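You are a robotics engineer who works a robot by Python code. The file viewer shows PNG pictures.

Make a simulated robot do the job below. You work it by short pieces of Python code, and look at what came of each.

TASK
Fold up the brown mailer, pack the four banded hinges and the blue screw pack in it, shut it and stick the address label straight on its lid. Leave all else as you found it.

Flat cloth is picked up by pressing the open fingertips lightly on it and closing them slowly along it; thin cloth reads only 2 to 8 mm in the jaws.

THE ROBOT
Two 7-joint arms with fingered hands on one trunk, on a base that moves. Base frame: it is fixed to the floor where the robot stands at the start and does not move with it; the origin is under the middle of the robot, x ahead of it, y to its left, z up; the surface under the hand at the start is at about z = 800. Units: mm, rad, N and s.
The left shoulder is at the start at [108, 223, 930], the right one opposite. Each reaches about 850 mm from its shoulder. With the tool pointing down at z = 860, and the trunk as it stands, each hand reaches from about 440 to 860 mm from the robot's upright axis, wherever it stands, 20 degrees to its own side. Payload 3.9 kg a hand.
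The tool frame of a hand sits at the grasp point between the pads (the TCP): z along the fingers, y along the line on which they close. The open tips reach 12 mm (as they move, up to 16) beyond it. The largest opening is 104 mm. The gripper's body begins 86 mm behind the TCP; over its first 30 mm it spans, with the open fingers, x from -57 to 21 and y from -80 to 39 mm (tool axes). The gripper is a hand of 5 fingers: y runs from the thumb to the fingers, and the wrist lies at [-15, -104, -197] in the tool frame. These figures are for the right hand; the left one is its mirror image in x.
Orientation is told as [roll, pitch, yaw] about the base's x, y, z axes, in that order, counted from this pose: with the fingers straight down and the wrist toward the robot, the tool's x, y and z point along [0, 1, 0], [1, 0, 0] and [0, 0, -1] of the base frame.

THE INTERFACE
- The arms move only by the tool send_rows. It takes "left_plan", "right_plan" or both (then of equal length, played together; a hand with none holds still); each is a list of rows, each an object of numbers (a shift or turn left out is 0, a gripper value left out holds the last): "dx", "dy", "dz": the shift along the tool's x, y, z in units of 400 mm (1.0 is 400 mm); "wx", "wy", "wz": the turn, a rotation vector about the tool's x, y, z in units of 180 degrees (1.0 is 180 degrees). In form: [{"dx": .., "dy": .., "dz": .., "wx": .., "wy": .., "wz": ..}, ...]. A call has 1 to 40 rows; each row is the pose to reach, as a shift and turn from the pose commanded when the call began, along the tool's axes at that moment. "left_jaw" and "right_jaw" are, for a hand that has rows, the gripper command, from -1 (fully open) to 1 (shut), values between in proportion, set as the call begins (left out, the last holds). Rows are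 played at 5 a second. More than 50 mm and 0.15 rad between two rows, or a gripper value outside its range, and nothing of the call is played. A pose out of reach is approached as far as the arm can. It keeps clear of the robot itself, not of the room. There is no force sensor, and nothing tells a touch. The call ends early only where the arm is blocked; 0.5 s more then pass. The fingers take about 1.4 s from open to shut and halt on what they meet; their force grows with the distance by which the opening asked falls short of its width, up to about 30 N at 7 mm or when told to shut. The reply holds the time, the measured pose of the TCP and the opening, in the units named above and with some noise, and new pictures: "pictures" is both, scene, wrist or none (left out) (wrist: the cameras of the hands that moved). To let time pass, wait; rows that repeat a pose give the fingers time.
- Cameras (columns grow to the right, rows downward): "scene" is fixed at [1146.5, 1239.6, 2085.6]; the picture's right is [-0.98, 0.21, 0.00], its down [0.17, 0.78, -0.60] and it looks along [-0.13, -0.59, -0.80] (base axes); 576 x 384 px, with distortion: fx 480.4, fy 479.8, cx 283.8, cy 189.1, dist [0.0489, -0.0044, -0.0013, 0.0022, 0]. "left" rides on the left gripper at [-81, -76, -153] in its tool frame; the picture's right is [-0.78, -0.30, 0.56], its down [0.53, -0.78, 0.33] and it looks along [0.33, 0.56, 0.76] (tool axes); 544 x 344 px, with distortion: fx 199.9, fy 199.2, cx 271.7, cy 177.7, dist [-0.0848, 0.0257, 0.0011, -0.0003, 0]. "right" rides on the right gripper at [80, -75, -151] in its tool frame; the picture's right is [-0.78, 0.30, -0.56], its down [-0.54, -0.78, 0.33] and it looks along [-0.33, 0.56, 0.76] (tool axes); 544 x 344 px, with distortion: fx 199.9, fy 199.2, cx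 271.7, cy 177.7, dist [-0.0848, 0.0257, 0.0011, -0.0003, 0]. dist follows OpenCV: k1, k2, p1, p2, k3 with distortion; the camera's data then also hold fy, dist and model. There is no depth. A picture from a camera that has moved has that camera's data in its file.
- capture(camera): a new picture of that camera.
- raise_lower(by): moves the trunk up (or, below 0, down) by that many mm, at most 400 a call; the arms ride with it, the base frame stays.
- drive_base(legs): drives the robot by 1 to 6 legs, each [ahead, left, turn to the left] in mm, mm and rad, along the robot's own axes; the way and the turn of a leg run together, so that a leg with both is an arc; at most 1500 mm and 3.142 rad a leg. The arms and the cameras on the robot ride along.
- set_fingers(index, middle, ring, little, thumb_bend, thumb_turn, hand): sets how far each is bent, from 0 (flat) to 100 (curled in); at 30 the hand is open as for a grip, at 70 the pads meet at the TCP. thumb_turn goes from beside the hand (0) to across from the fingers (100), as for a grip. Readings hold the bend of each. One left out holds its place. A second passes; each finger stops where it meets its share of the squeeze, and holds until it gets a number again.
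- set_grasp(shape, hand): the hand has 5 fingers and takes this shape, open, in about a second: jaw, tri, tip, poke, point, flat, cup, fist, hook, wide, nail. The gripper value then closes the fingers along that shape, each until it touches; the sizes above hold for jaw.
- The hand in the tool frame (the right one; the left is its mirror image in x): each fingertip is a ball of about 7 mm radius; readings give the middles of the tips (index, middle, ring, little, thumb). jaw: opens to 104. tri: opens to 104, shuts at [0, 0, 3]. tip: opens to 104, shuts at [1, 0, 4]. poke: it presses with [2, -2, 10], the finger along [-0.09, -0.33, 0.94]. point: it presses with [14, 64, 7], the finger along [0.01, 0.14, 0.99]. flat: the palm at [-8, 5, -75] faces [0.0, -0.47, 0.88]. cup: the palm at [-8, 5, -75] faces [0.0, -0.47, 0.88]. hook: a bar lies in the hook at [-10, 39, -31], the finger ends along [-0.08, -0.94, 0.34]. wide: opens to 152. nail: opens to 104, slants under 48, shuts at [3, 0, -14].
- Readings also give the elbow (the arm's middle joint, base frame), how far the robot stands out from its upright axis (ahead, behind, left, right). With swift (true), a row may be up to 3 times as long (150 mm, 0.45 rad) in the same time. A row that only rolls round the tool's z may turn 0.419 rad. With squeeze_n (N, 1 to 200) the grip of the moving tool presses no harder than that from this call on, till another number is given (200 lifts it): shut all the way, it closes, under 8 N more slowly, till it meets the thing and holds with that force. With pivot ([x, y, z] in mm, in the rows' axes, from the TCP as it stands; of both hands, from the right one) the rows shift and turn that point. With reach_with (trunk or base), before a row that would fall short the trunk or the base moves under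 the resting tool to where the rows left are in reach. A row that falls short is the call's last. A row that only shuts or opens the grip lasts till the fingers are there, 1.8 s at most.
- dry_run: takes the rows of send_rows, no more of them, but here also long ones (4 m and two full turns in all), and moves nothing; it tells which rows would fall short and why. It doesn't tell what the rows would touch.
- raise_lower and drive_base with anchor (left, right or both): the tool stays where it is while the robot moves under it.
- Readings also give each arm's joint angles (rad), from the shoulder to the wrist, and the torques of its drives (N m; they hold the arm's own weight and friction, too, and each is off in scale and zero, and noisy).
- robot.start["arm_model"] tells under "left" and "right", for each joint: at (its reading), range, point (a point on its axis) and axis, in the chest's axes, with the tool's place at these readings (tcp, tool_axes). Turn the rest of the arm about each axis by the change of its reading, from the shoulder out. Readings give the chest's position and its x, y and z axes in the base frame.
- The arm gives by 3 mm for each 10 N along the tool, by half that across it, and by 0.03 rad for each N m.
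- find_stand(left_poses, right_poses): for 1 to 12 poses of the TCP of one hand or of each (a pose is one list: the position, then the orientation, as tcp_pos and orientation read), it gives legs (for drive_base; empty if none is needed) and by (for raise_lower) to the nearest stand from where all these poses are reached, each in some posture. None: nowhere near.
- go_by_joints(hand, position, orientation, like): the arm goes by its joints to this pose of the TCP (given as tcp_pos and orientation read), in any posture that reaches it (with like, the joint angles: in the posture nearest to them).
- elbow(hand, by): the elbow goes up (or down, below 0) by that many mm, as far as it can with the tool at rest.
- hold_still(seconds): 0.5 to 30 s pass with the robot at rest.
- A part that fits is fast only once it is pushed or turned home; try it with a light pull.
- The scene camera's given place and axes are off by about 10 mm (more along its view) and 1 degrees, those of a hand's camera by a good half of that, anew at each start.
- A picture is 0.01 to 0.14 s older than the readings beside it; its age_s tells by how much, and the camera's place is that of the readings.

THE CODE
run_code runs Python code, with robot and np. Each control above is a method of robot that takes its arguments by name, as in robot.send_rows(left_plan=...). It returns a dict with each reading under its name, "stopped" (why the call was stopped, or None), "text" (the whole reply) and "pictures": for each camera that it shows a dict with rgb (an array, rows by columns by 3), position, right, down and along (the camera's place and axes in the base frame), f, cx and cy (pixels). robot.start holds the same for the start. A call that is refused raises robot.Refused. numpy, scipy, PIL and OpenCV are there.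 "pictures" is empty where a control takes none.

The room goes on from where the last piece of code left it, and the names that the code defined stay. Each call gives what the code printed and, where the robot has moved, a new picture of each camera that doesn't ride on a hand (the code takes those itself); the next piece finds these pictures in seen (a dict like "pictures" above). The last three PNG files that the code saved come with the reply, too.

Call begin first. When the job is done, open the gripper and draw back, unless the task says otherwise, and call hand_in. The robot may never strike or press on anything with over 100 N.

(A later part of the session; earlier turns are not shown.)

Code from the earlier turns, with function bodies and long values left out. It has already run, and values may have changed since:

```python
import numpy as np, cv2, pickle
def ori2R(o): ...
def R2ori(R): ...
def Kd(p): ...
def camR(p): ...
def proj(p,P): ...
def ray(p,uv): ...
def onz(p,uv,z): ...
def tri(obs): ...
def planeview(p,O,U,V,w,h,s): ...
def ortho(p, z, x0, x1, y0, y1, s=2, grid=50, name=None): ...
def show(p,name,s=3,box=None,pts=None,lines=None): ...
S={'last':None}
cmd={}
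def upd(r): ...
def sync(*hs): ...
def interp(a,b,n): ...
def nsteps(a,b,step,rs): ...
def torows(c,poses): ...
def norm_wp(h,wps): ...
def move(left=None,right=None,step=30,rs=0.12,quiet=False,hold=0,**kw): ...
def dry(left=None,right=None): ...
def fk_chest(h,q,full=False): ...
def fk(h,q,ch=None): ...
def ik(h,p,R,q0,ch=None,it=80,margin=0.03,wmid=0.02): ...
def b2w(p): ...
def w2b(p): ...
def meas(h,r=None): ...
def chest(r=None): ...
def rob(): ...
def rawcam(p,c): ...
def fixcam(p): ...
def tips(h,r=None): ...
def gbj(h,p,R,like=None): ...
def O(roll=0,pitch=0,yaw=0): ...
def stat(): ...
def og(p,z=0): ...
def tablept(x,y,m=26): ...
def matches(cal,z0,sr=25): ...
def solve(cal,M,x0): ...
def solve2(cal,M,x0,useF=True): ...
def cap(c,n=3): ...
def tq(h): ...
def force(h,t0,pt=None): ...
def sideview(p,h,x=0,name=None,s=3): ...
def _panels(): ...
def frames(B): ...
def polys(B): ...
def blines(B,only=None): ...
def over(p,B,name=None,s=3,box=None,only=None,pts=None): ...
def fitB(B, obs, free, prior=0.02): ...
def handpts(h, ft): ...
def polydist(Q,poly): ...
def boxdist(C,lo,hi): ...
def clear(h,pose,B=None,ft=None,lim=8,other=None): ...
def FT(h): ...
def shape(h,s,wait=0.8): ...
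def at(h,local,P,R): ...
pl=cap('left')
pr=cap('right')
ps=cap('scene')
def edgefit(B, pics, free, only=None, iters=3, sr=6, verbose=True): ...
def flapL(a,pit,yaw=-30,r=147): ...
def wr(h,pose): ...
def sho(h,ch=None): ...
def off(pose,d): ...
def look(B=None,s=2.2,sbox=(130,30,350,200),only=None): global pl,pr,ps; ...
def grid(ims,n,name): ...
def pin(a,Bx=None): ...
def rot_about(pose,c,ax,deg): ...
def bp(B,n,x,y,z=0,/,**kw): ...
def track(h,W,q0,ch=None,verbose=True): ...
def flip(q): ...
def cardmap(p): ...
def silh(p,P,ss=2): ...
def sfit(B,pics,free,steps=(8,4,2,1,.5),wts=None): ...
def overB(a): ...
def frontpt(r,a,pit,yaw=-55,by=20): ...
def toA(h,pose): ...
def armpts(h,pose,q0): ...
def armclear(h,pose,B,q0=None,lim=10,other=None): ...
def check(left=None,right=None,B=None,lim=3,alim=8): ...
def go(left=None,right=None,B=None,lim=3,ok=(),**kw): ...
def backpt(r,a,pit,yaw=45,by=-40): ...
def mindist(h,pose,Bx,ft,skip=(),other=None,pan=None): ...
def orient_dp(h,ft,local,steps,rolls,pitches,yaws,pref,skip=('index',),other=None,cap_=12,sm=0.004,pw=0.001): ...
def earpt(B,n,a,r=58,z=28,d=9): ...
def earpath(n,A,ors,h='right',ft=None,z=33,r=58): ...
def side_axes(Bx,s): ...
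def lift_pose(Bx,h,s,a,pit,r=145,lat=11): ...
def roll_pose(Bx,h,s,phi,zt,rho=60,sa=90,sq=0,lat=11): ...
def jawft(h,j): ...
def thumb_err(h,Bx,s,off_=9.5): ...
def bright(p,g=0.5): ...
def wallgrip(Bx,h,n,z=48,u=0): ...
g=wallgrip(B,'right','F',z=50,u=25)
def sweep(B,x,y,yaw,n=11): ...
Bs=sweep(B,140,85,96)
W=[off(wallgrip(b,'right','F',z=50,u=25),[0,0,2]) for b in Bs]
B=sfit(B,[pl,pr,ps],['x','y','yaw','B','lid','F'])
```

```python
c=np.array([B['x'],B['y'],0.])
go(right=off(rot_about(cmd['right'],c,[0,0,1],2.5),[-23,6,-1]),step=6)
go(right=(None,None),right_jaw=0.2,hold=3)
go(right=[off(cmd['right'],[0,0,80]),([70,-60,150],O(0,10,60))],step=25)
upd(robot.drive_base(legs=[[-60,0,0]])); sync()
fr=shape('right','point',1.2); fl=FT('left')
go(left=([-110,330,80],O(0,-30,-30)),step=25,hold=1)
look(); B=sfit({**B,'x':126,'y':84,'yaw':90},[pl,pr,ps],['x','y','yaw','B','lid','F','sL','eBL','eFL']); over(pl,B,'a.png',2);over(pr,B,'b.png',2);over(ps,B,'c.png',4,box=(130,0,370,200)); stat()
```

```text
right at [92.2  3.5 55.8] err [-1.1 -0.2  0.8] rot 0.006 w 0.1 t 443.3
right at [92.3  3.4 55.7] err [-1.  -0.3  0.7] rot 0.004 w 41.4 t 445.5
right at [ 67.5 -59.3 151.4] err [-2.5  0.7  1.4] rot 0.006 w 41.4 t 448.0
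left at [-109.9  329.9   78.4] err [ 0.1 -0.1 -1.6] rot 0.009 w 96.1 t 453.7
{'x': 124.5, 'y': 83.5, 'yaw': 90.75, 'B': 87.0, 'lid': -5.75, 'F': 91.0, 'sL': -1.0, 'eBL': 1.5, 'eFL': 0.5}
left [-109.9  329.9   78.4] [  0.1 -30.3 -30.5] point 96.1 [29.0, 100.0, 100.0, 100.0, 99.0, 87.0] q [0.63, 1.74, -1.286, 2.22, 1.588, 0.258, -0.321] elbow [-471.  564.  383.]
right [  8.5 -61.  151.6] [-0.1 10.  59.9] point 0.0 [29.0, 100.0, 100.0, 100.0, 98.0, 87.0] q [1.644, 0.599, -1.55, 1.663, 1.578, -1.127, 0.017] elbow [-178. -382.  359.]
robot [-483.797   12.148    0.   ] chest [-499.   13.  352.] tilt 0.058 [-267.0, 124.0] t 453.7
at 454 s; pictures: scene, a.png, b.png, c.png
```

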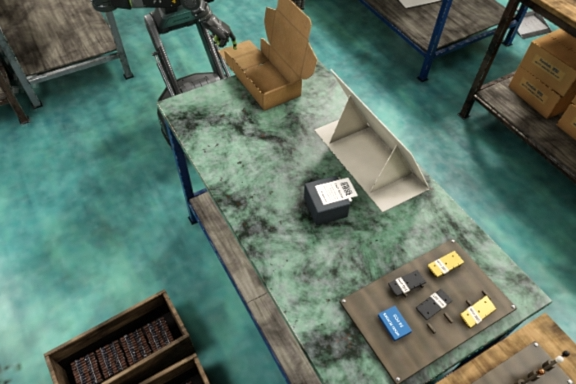

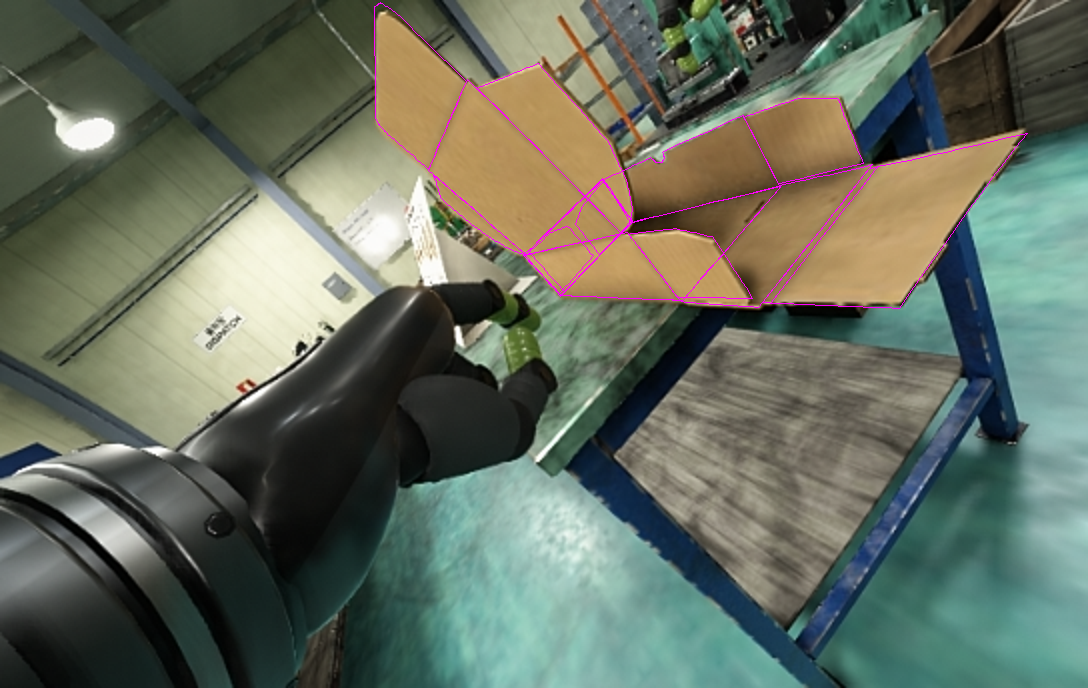

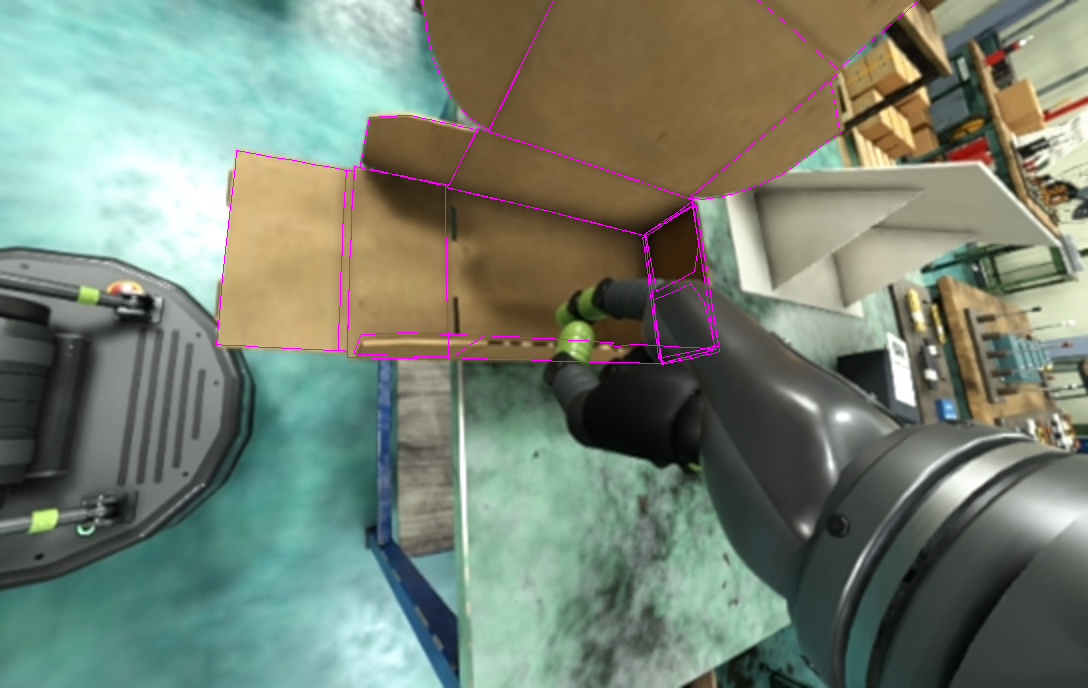

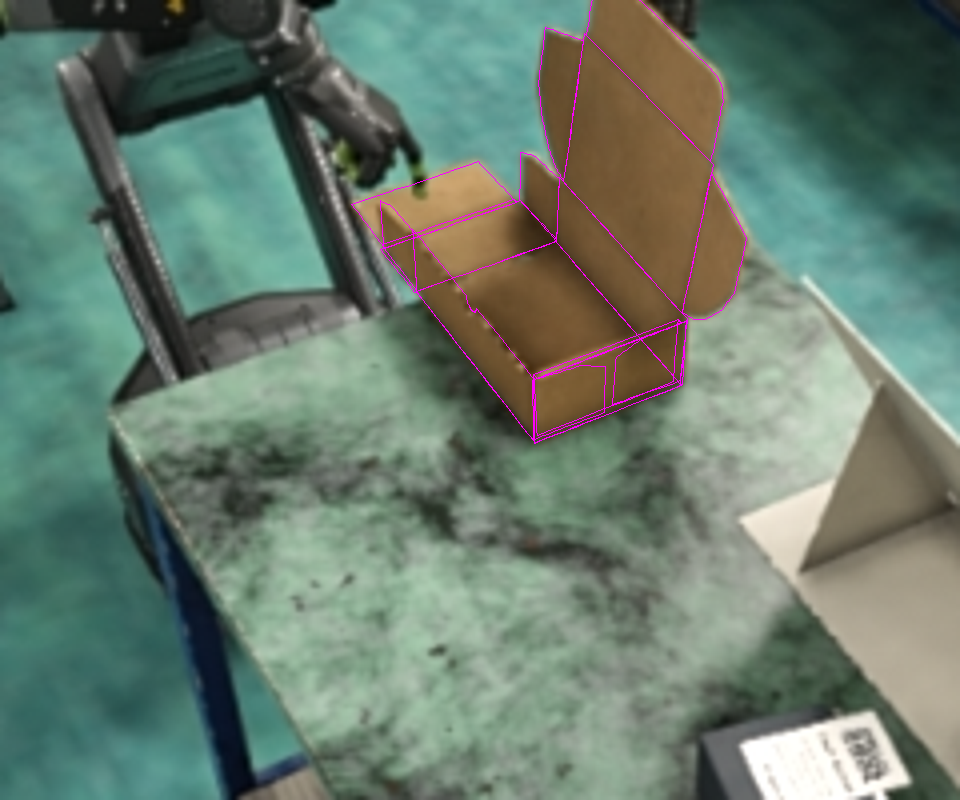

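```python
B.update(B=88,lid=-7,F=90,eBL=0,eFL=0)
holdR=at('right',fr[0],[108,83,6],O(0,18,60))
print(clear('right',holdR,B,lim=15),armclear('right',holdR,B,lim=25)[1])
go(right=[off(holdR,[0,0,110]),off(holdR,[0,0,22])],B=B,step=25); go(right=holdR,step=5)
Pf=(np.array([-90,420,90.]),O(0,-10,-20)); go(left=Pf,step=25); toA('left',Pf)
A=[-10,20,45,70,95,116,132]; ors=[(0,-25,-15)]*5+[(0,-25,-2),(0,-25,10)]
def earpath(n,A,ors,h='right',ft=None,z=33,r=58):
    return [at(h,ft[0],earpt(B,n,a,r=r,z=z),O(*o)) for a,o in zip(A,ors)]
WE=earpath('eBL',A,ors,'left',fl)
print([clear('left',w,{**B,'eBL':max(a,0)},other=(holdR,fr),lim=4) for w,a in zip(WE,A)])
go(left=[off(WE[0],[-25,60,20]),WE[0]],B=B,step=25)
go(left=WE[1:],step=8,hold=2)
r1=cap('right')
go(left=WE[-2:2:-1]+[off(WE[3],[-25,-10,10])],step=10,hold=2)
B['eBL']=89; look(B,sbox=(130,0,370,200)); over(r1,{**B,'eBL':132},'c.png',1.5)
```

```text
{'table:index': -2, 'base:index': -3, 'F:little': 9, 'F:ring': 12, 'F:thumb': 13} {}
right at [92.5 24.  45.1] err [ 2.6  0.4 -1.5] rot 0.005 w 0.0 t 456.1
right at [91.9 24.8 28. ] err [1.9 1.3 3.4] rot 0.013 w 96.1 t 457.3
left at [-90.9 419.5  90.1] err [-0.9 -0.5  0.1] rot 0.004 w 96.1 t 458.6
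left gbj None [-90.2 419.1  89.2] [0.944, 1.749, -1.265, 2.073, 1.471, -0.37, 0.024]
[{}, {'eBL:index': 1}, {'eBL:index': 1}, {'eBL:index': 1}, {'eBL:index': 1}, {'eBL:index': 1}, {'eBL:index': 1}]
left at [-107.2  210.     7.5] err [ 0.7 -1.   1.4] rot 0.006 w 96.1 t 463.8
left at [-24.5 120.8  10.4] err [2.  1.  1.9] rot 0.004 w 0.0 t 469.3
left at [-103.9  130.7   18.8] err [ 0.9 -0.4  0.2] rot 0.007 w 96.0 t 472.6
at 473 s; pictures: scene, a.png, b.png, c.png
```

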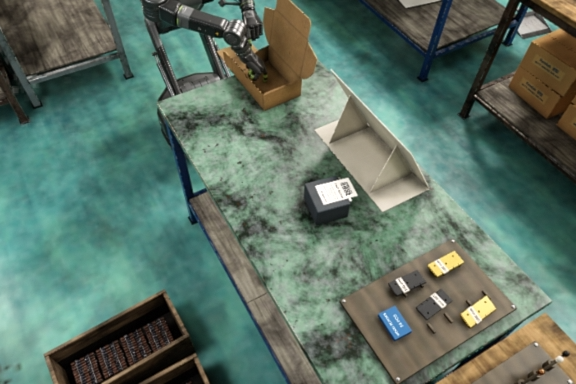

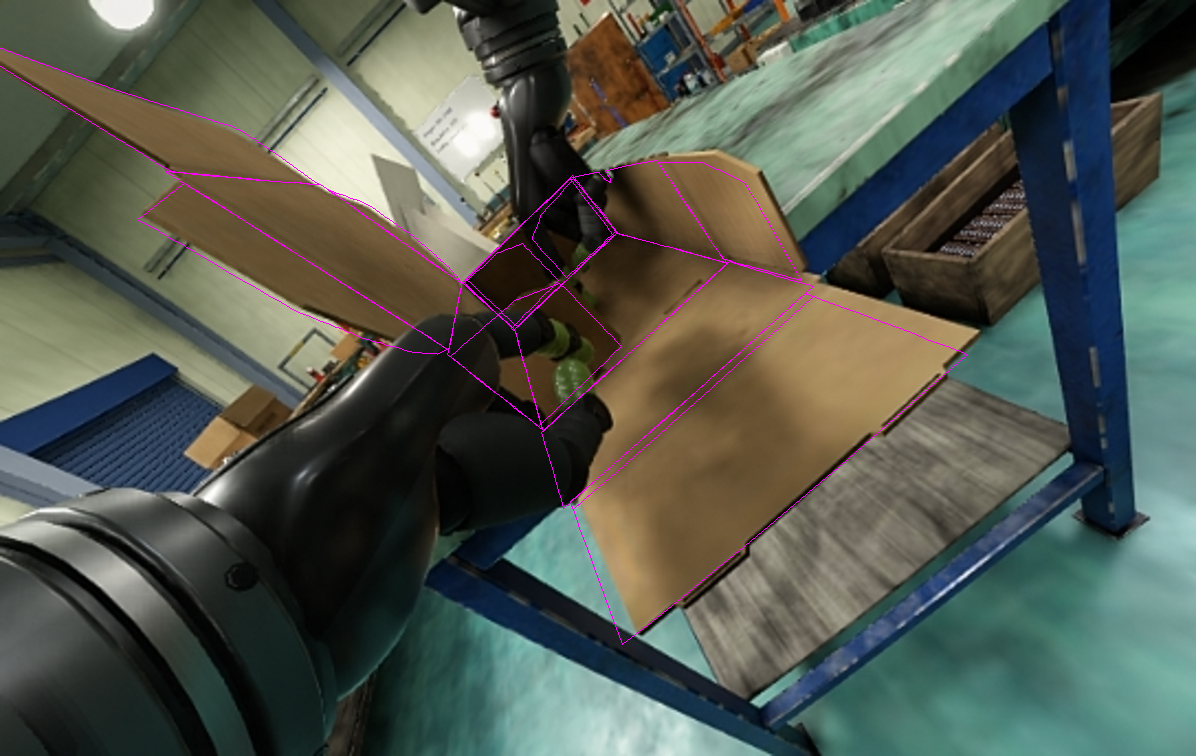

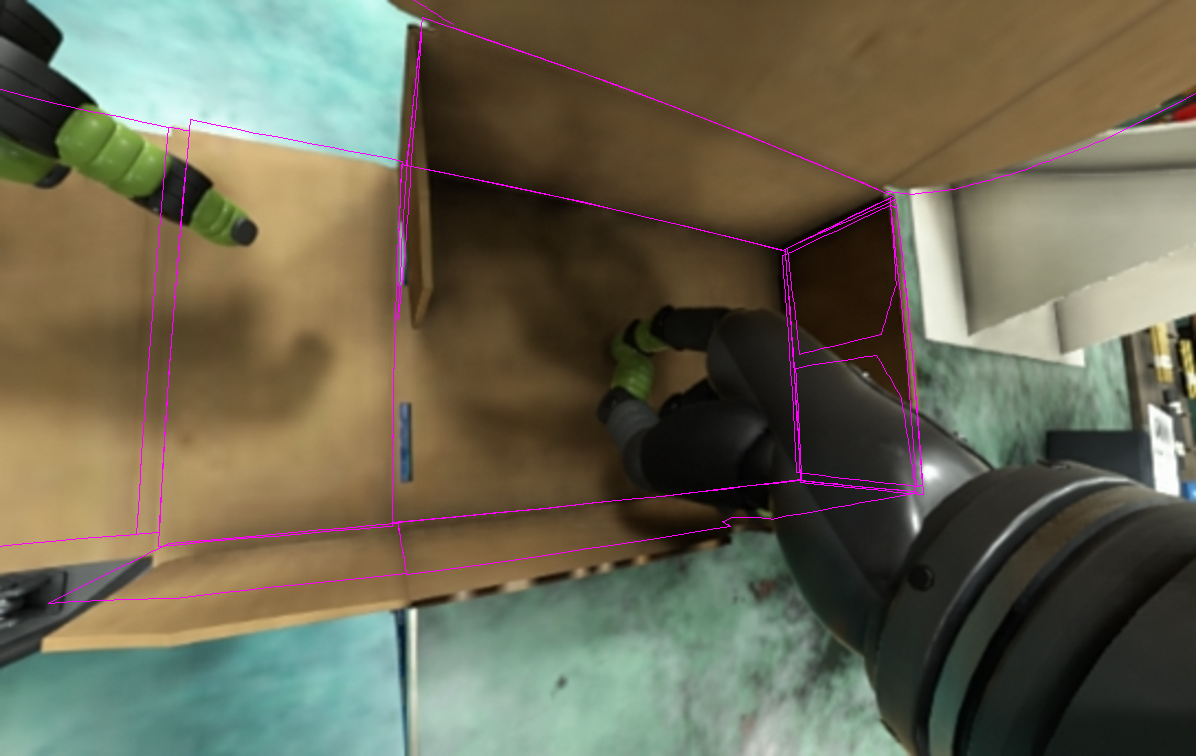

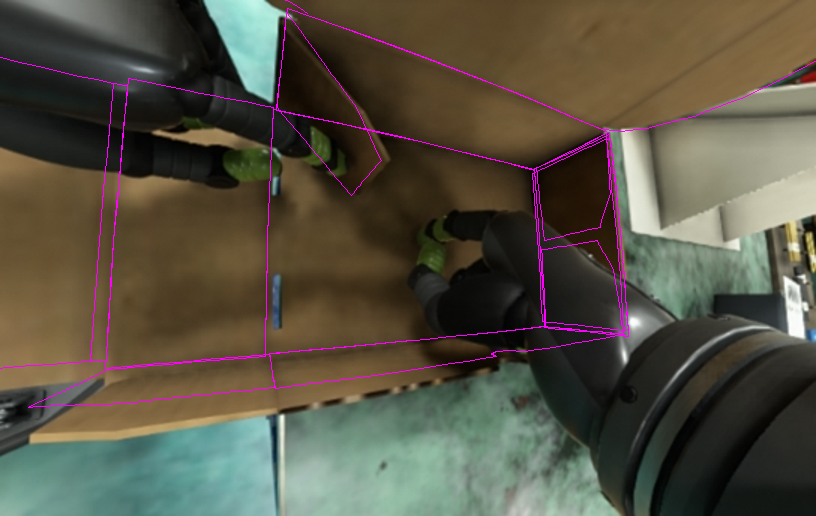

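```python
B['eBL']=97
print(fitB(B,[(pr,'F',(-159.5,124),(410/2.2,603/2.2)),(pr,'eFL',(-142,201),(45/2.2,645/2.2))],['F','eFL'])['F'])
holdR=at('right',fr[0],[108,103,6],O(0,22,60))
go(right=[off(cmd['right'],[0,0,22]),off(holdR,[0,0,22])],step=20); go(right=holdR,step=5)
look(B,sbox=(130,0,370,200))
```

```text
{'F': 84.3, 'eFL': -2.6} res [1.6 0.3]
84.3
right at [91.7 46.9 50.8] err [1.  2.1 0. ] rot 0.007 w 96.2 t 473.9
right at [91.8 47.  32.8] err [1.1 2.2 4. ] rot 0.011 w 96.2 t 475.1
at 475 s; pictures: scene, a.png, b.png, c.png
```

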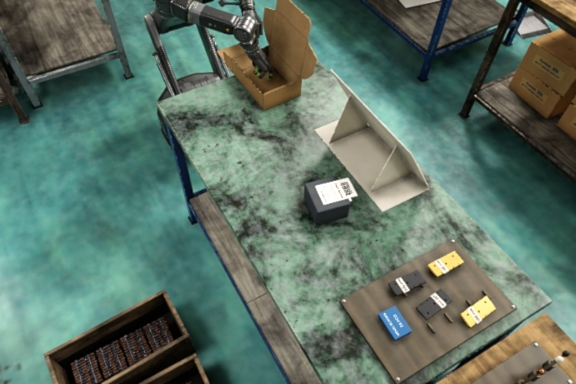

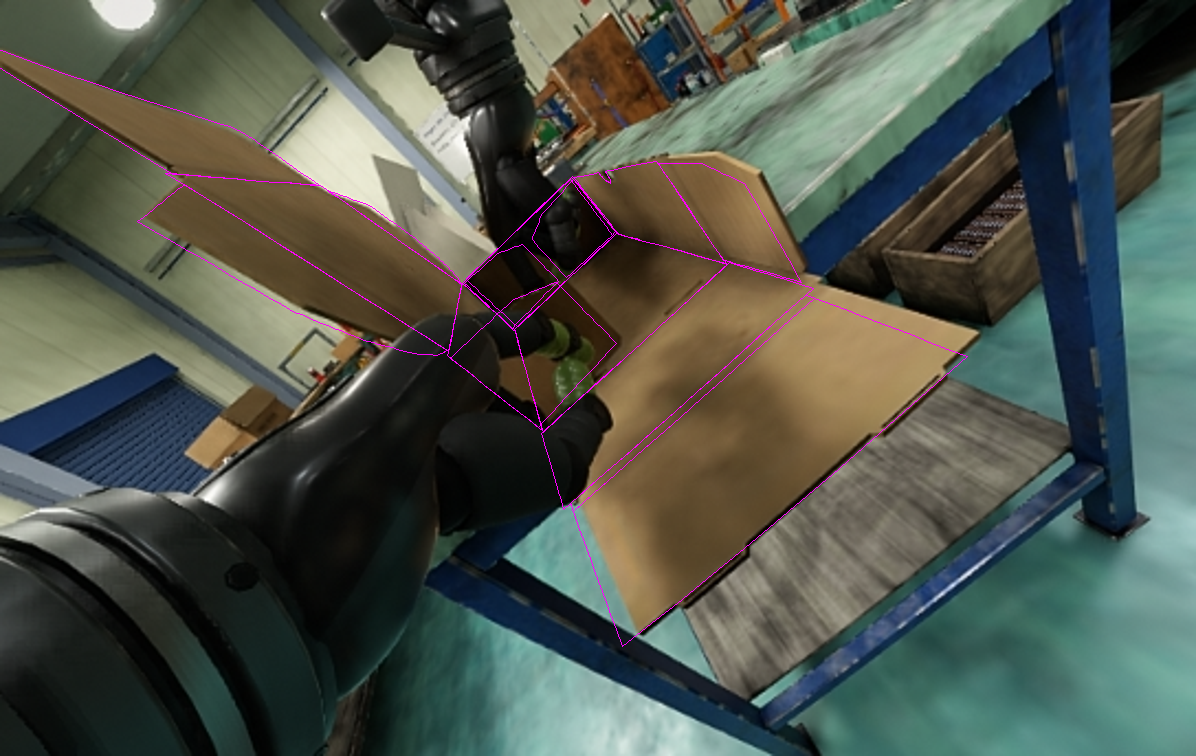

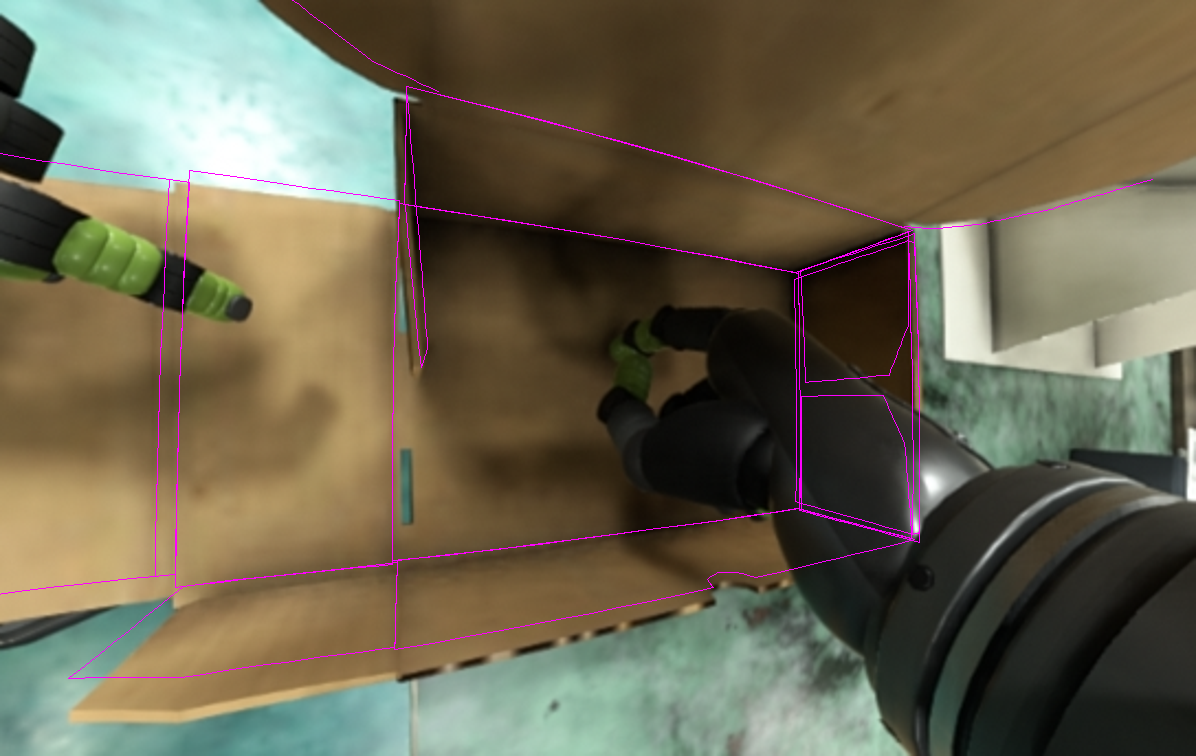

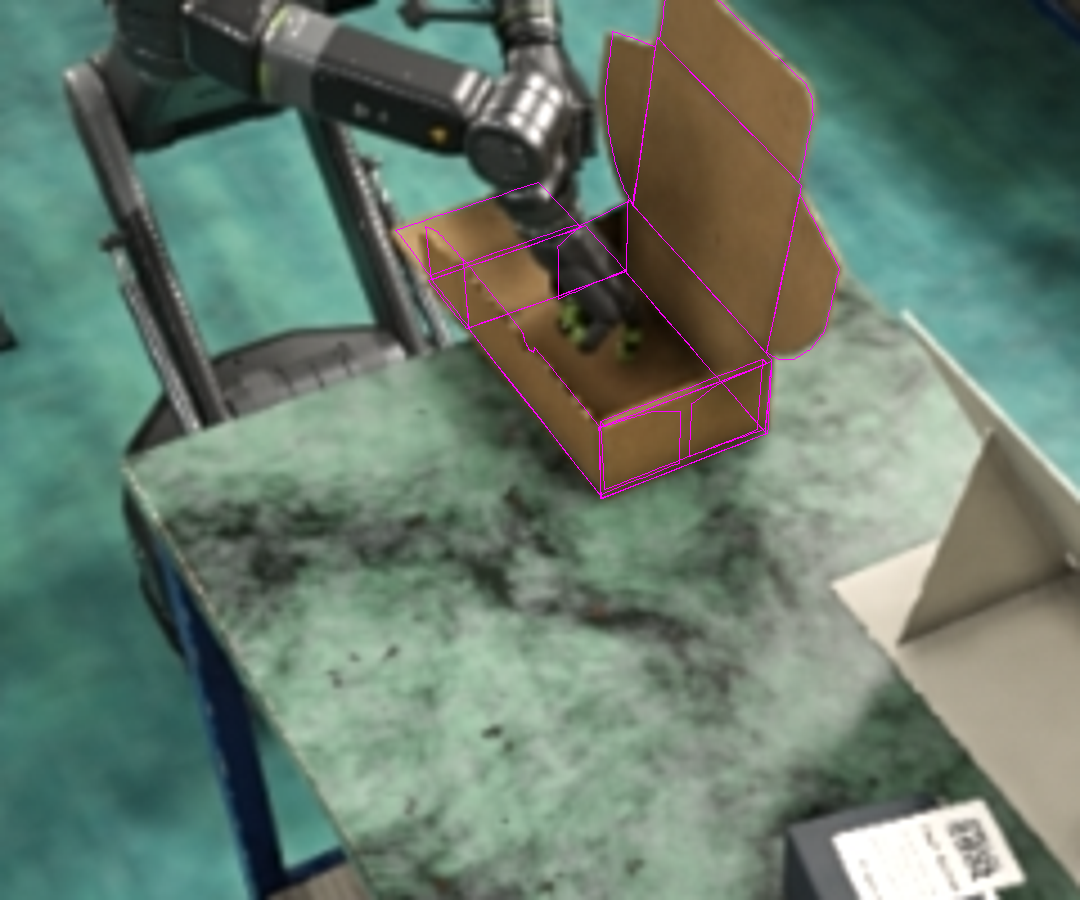

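```python
B=fitB(B,[(pr,'base',(-43.5,120),(406/2.2,486/2.2)),(pr,'base',(81.5,126.2),(397/2.2,211/2.2)),(pr,'base',(81.5,-118),(797/2.2,272/2.2)),(pr,'F',(-159.5,124),(402/2.2,679/2.2)),(pr,'eFL',(-142,201),(72/2.2,716/2.2))],['x','y','yaw','F','eFL'])
A=[-12,20,45,70,95,116,131]; ors=[(0,-40,15)]*2+[(0,-40,0)]*5
WE=earpath('eFL',A,ors,'left',fl,z=35)
print([clear('left',w,{**B,'eFL':max(a,0)},other=(holdR,fr),lim=4) for w,a in zip(WE,A)])
yc=bp(B,'base',0,126)[1]
pre=[at('left',fl[0],[-95,yc-10,42],O(0,-40,0)),at('left',fl[0],[-102,yc-70,42],O(0,-40,10)),at('left',fl[0],[-98,yc-112,40],O(0,-40,15))]
go(left=pre+WE[:1],B=B,step=20)
go(left=WE[1:],step=8,hold=2)
r1=cap('right')
go(left=WE[-2:2:-1]+[off(WE[3],[-25,10,10])],step=10,hold=2)
B['eFL']=90; look(B,sbox=(130,0,370,200)); over(r1,{**B,'eFL':131},'c.png',1.5)
```

```text
{'x': 125.1, 'y': 80.5, 'yaw': 91.3, 'F': 86.3, 'eFL': -0.9} res [1.2 0.6 3.6 1.1 0.5]
[{}, {'eFL:index': 1}, {'eFL:index': 1}, {'eFL:index': 1}, {'eFL:index': 1}, {'eFL:index': 1}, {'eFL:index': 1}]
left at [-99.7 -25.9  -5.8] err [1.8 1.2 0.7] rot 0.004 w 96.0 t 479.0
left at [-14.   59.1  -2.4] err [ 1.   0.9 -0.5] rot 0.007 w 0.1 t 484.8
left at [-99.3  69.2   8.6] err [0.3 0.5 0.4] rot 0.006 w 0.1 t 487.8
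at 488 s; pictures: scene, a.png, b.png, c.png
```

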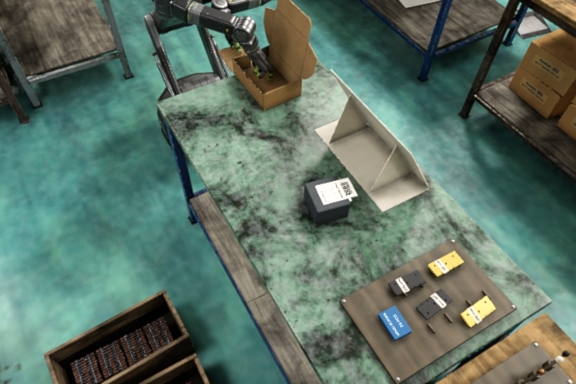

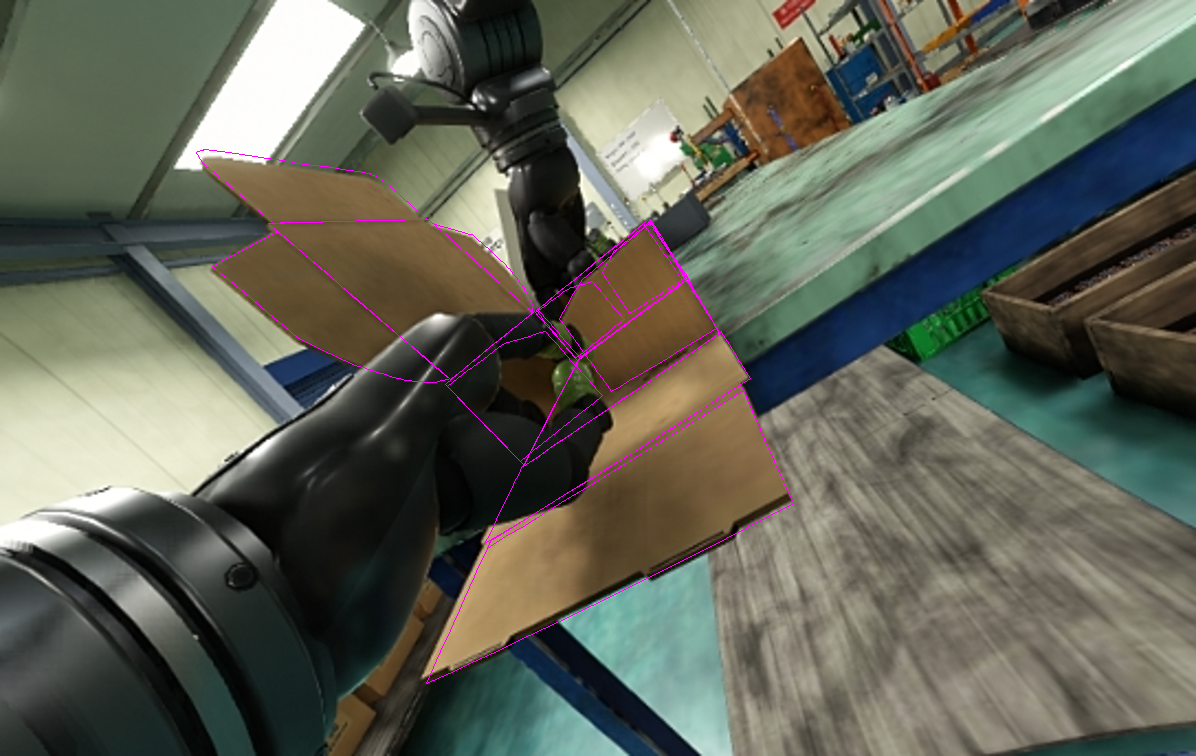

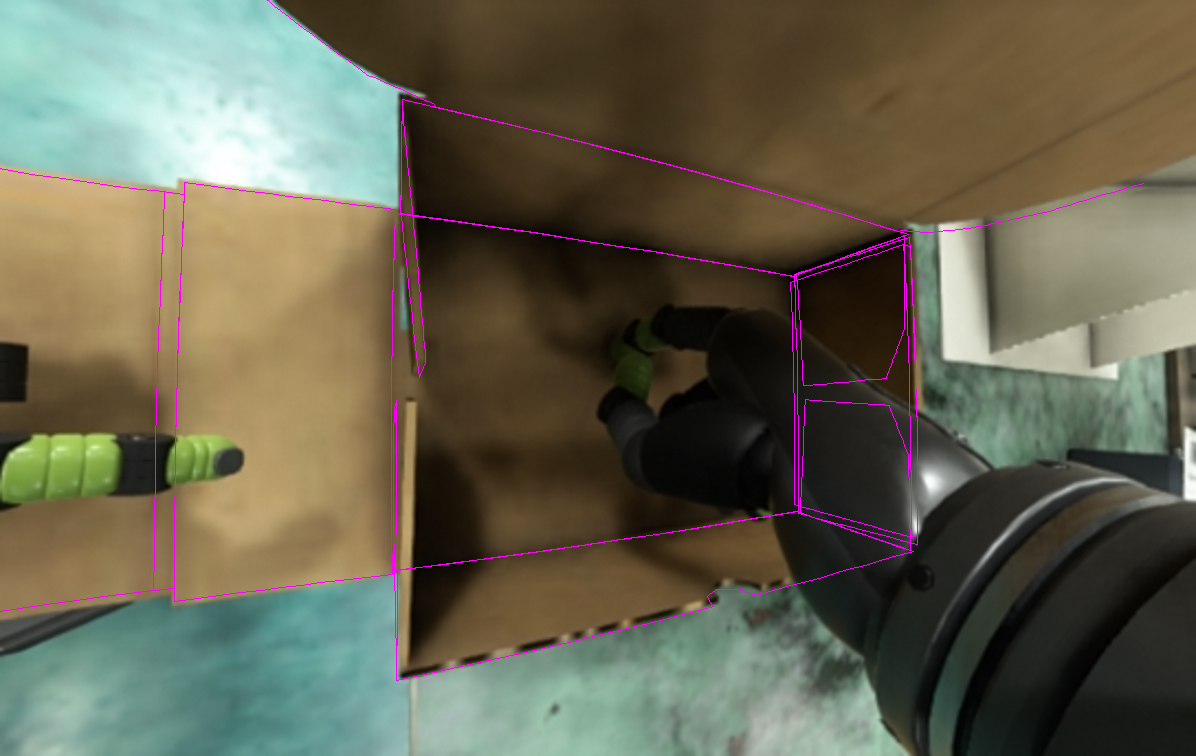

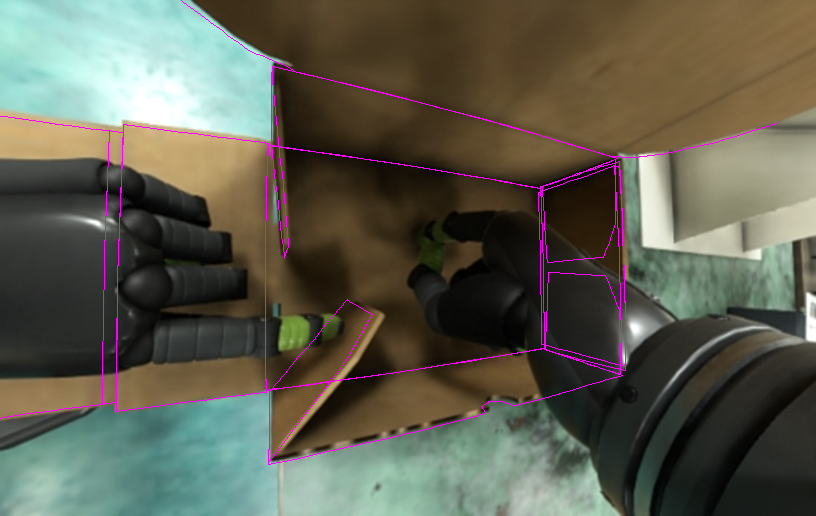

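```python
B['eFL']=93
go(left=[at('left',fl[0],[-110,yc+100,48],O(0,-45,0)),at('left',fl[0],[-100,yc+205,22],O(0,-55,5))],B=B,step=25)
go(right=[off(cmd['right'],[0,0,30])],step=20)
upd(robot.drive_base(legs=[[58,0,0]])); sync()
holdR=at('right',fr[0],[165,95,5],O(0,16,58))
print(clear('right',holdR,B,lim=15),armclear('right',holdR,B,lim=25)[1],np.linalg.norm(wr('right',holdR)-sho('right')))
go(right=[off(holdR,[0,0,22])],B=B,step=20); go(right=holdR,step=5)
fl=shape('left','jaw',1.2); stat()
look(); B=sfit(B,[pl,pr,ps],['x','y','yaw','B','lid','F','sL','iL'],steps=(2,1,.5)); over(pl,B,'a.png',2);over(pr,B,'b.png',2.2);over(ps,B,'c.png',4,box=(130,0,370,200))
LP=[(-8,-76),(0,-76),(20,-76),(40,-78),(60,-82),(75,-85),(87,-88)]
WL=[lift_pose(B,'left','L',a,p_) for a,p_ in LP]
RP=[(0,32,56),(20,32,56),(40,32,56),(60,34,57),(80,36,58),(100,36,58),(120,36,58),(140,35,56),(153,34,53)]
WR=[roll_pose(B,'left','L',*k) for k in RP]
q=S['last']['left_joint angles']
for (w,j,D,pit,Bx),k in zip(WR,RP):
    q,ac=armclear('left',w,Bx,q,lim=20)
    print(k,w[0].round(),{k:v for k,v in clear('left',w,Bx,ft=jawft('left',j),other=(holdR,fr),lim=6).items() if k[:2] not in('iL','sL','eF')},ac)
pre=[(np.array([-128,yc+210,-105.]),O(0,-70,8)),off(WL[0],[0,40,-12])]
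print(check(left=pre,B=B)); print(dry(left=pre+WL+[w[0] for w in WR]))
```

```text
left at [-136.2  295.   -28.8] err [0.8 1.5 1.3] rot 0.006 w 0.1 t 490.6
right at [92.1 46.1 58.7] err [ 1.5  1.3 -0.1] rot 0.004 w 96.2 t 491.4
{'table:index': -3, 'base:index': -5} {} 582.6548225990952
right at [142.   37.8  43.9] err [-2.5  2.2  0.4] rot 0.006 w 96.2 t 493.6
right at [143.1  37.1  24.9] err [-1.5  1.4  3.4] rot 0.013 w 96.2 t 494.8
left [-77.8 294.2 -28. ] [ -0.2 -54.9   5.5] jaw 95.8 [31.0, 30.0, 30.0, 30.0, 34.0, 97.0] q [0.175, 1.093, -1.381, 2.023, -1.36, -1.431, 2.178] elbow [-377.  515.  183.]
right [143.2  36.6  24.9] [-0.2 15.  58.1] point 0.0 [29.0, 100.0, 100.0, 100.0, 98.0, 87.0] q [1.456, 0.103, -1.625, 0.956, 1.534, -1.035, -0.176] elbow [ -81. -230.  294.]
robot [-427.901   10.454   -0.006] chest [-442.   13.  353.] tilt 0.057 [-267.0, 124.0] t 497.0
{'x': 123.1, 'y': 82.25, 'yaw': 91.8, 'B': 87.5, 'lid': -6.25, 'F': 86.3, 'sL': -1.0, 'iL': 0.0}
(0, 32, 56) [-14.  67.  88.] {} {}
(20, 32, 56) [-4. 67. 88.] {} {}
(40, 32, 56) [ 6. 68. 85.] {} {}
(60, 34, 57) [15. 68. 80.] {} {}
(80, 36, 58) [21. 68. 72.] {} {}
(100, 36, 58) [23. 68. 62.] {} {}
(120, 36, 58) [22. 68. 52.] {} {}
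(140, 35, 56) [17. 68. 43.] {} {}
(153, 34, 53) [12. 68. 40.] {} {}
{}
every row is in reach
left fingertips at the last pose, as now bent (base frame): [[911.0, -271.0, 841.0], [895.0, -277.0, 840.0], [880.0, -282.0, 844.0], [866.0, -291.0, 863.0], [944.0, -385.0, 834.0]]
at 500 s; pictures: scene, a.png, b.png, c.png
```

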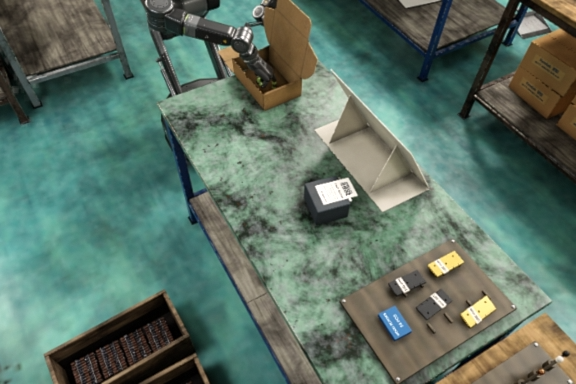

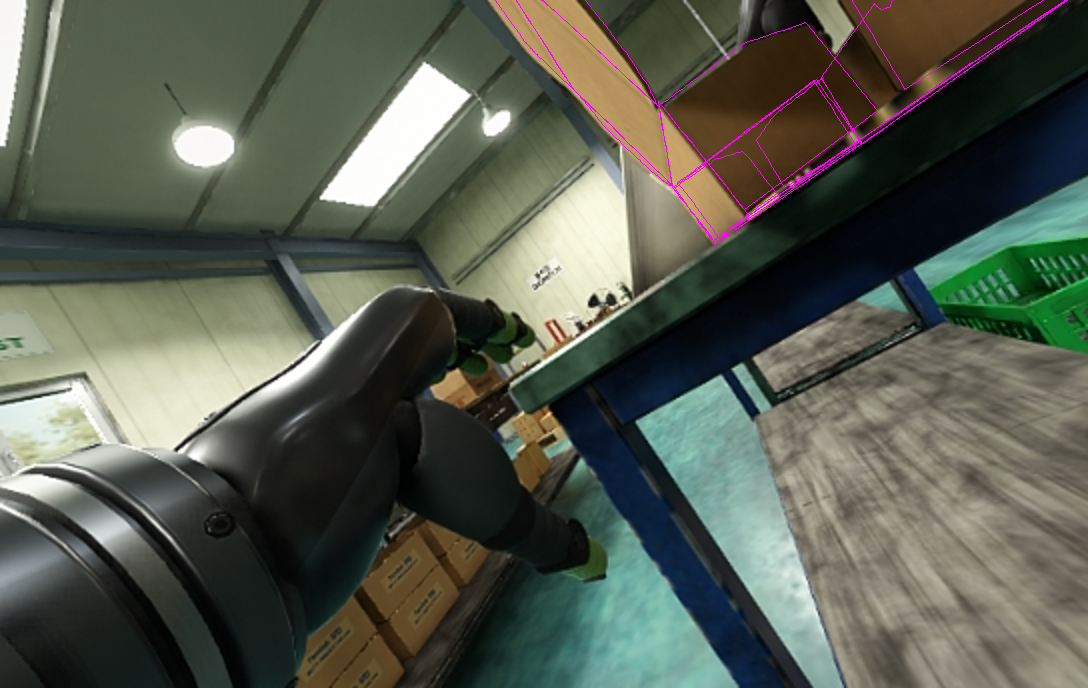

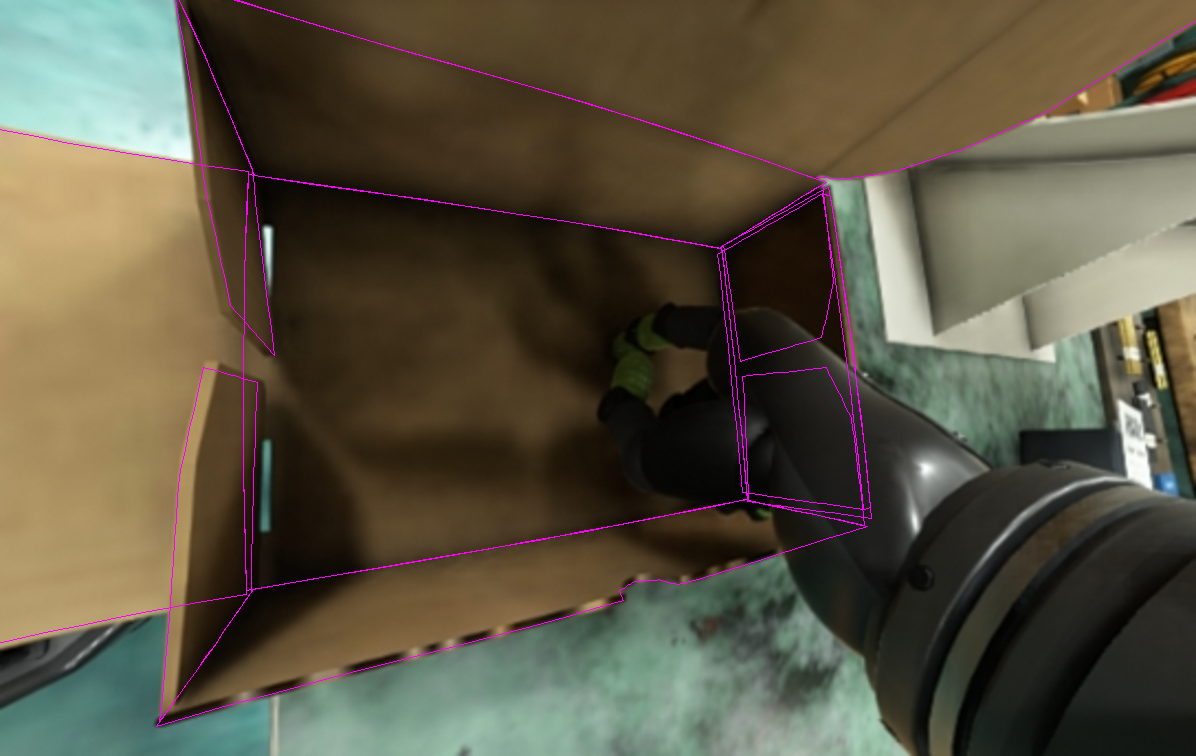

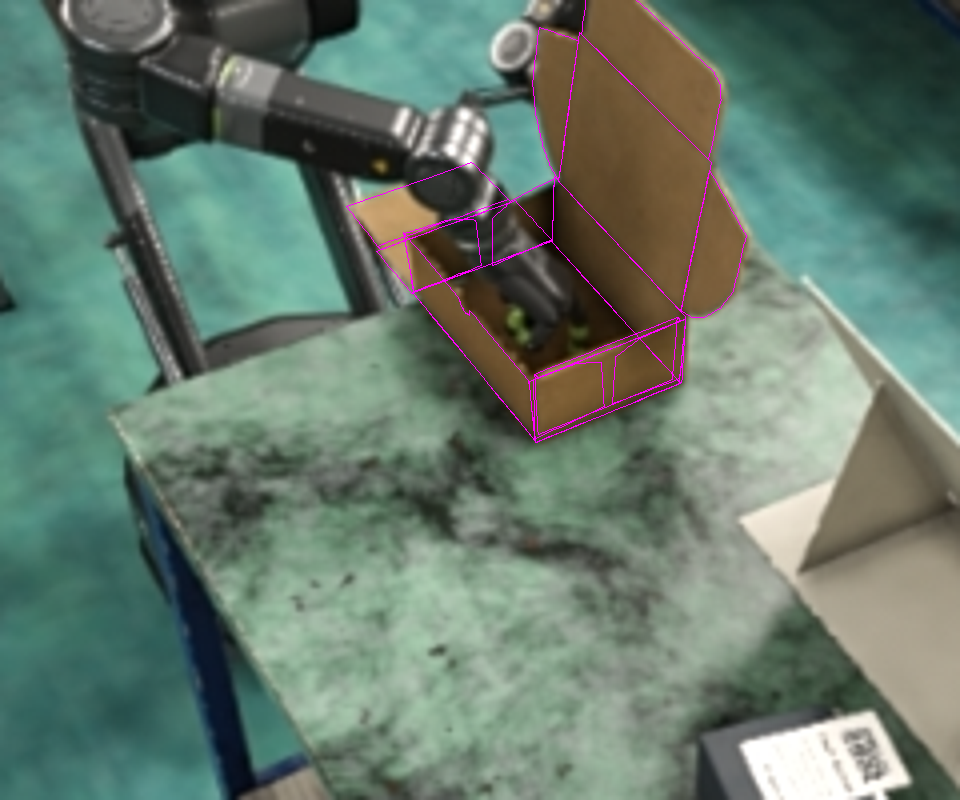

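```python
go(left=pre,B=B,step=25); go(left=WL[0],step=12)
go(left=WL[1:],step=12)
inward=side_axes(B,'L')[0]; pics=[]; corr=0
for w,j,D,pit,Bx in WR[:7]:
    go(left=off(w,inward*corr),step=6,rs=0.07,left_jaw=j,squeeze_n=20,quiet=True); e=thumb_err('left',B,'L',7.5)
    print(round(D),S['last']['left_width'],(meas('left')[0]-cmd['left'][0]).round(1),FT('left')[[1,4]].ravel(),round(e,1),round(corr,1))
    if D<100: corr-=0.7*e
    pics.append(over(bright(cap('right'),.7),Bx,s=1.0))
look(Bx,sbox=(130,0,370,200)); grid(pics[1:],3,'c.png')
```

```text
left at [-164.3  103.4  -97. ] err [-1.5  1.1 -0. ] rot 0.007 w 95.8 t 506.3
left at [-163.2   63.6  -84.8] err [-0.4  1.3  0.2] rot 0.008 w 95.8 t 507.8
left at [-27.3  67.   87.9] err [-2.5  0.4  1.9] rot 0.006 w 95.8 t 514.1
109 91.7 [-1.4  0.8  0.6] [ 11.   52.4   4.4   0.2 -55.3   2.6] -2.5 0
111 94.5 [-1.5  1.1  0.6] [ 10.4  55.8   4.    0.1 -55.6   2.8] -2.4 0
109 92.7 [-0.5  1.6  1.4] [ 10.8  54.5   4.4   0.4 -55.4   2.6] -1.6 0
103 79.8 [-1.6 -0.1  0.8] [ 11.1  45.4   3.8  -0.8 -35.1   5.1] 8.3 0
95 77.6 [-1.6  1.7  0.7] [ 10.7  48.6   2.6   0.4 -48.    3.8] -2.1 0
85 68.8 [0.1 1.5 1.7] [ 10.7  42.1   4.3   0.1 -43.1   3.6] 0.6 1.5
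73 57.3 [0.  1.3 1.5] [ 11.3  36.6   4.6   0.  -36.5   2.8] -0.1 1.1
at 523 s; pictures: scene, a.png, b.png, c.png
```

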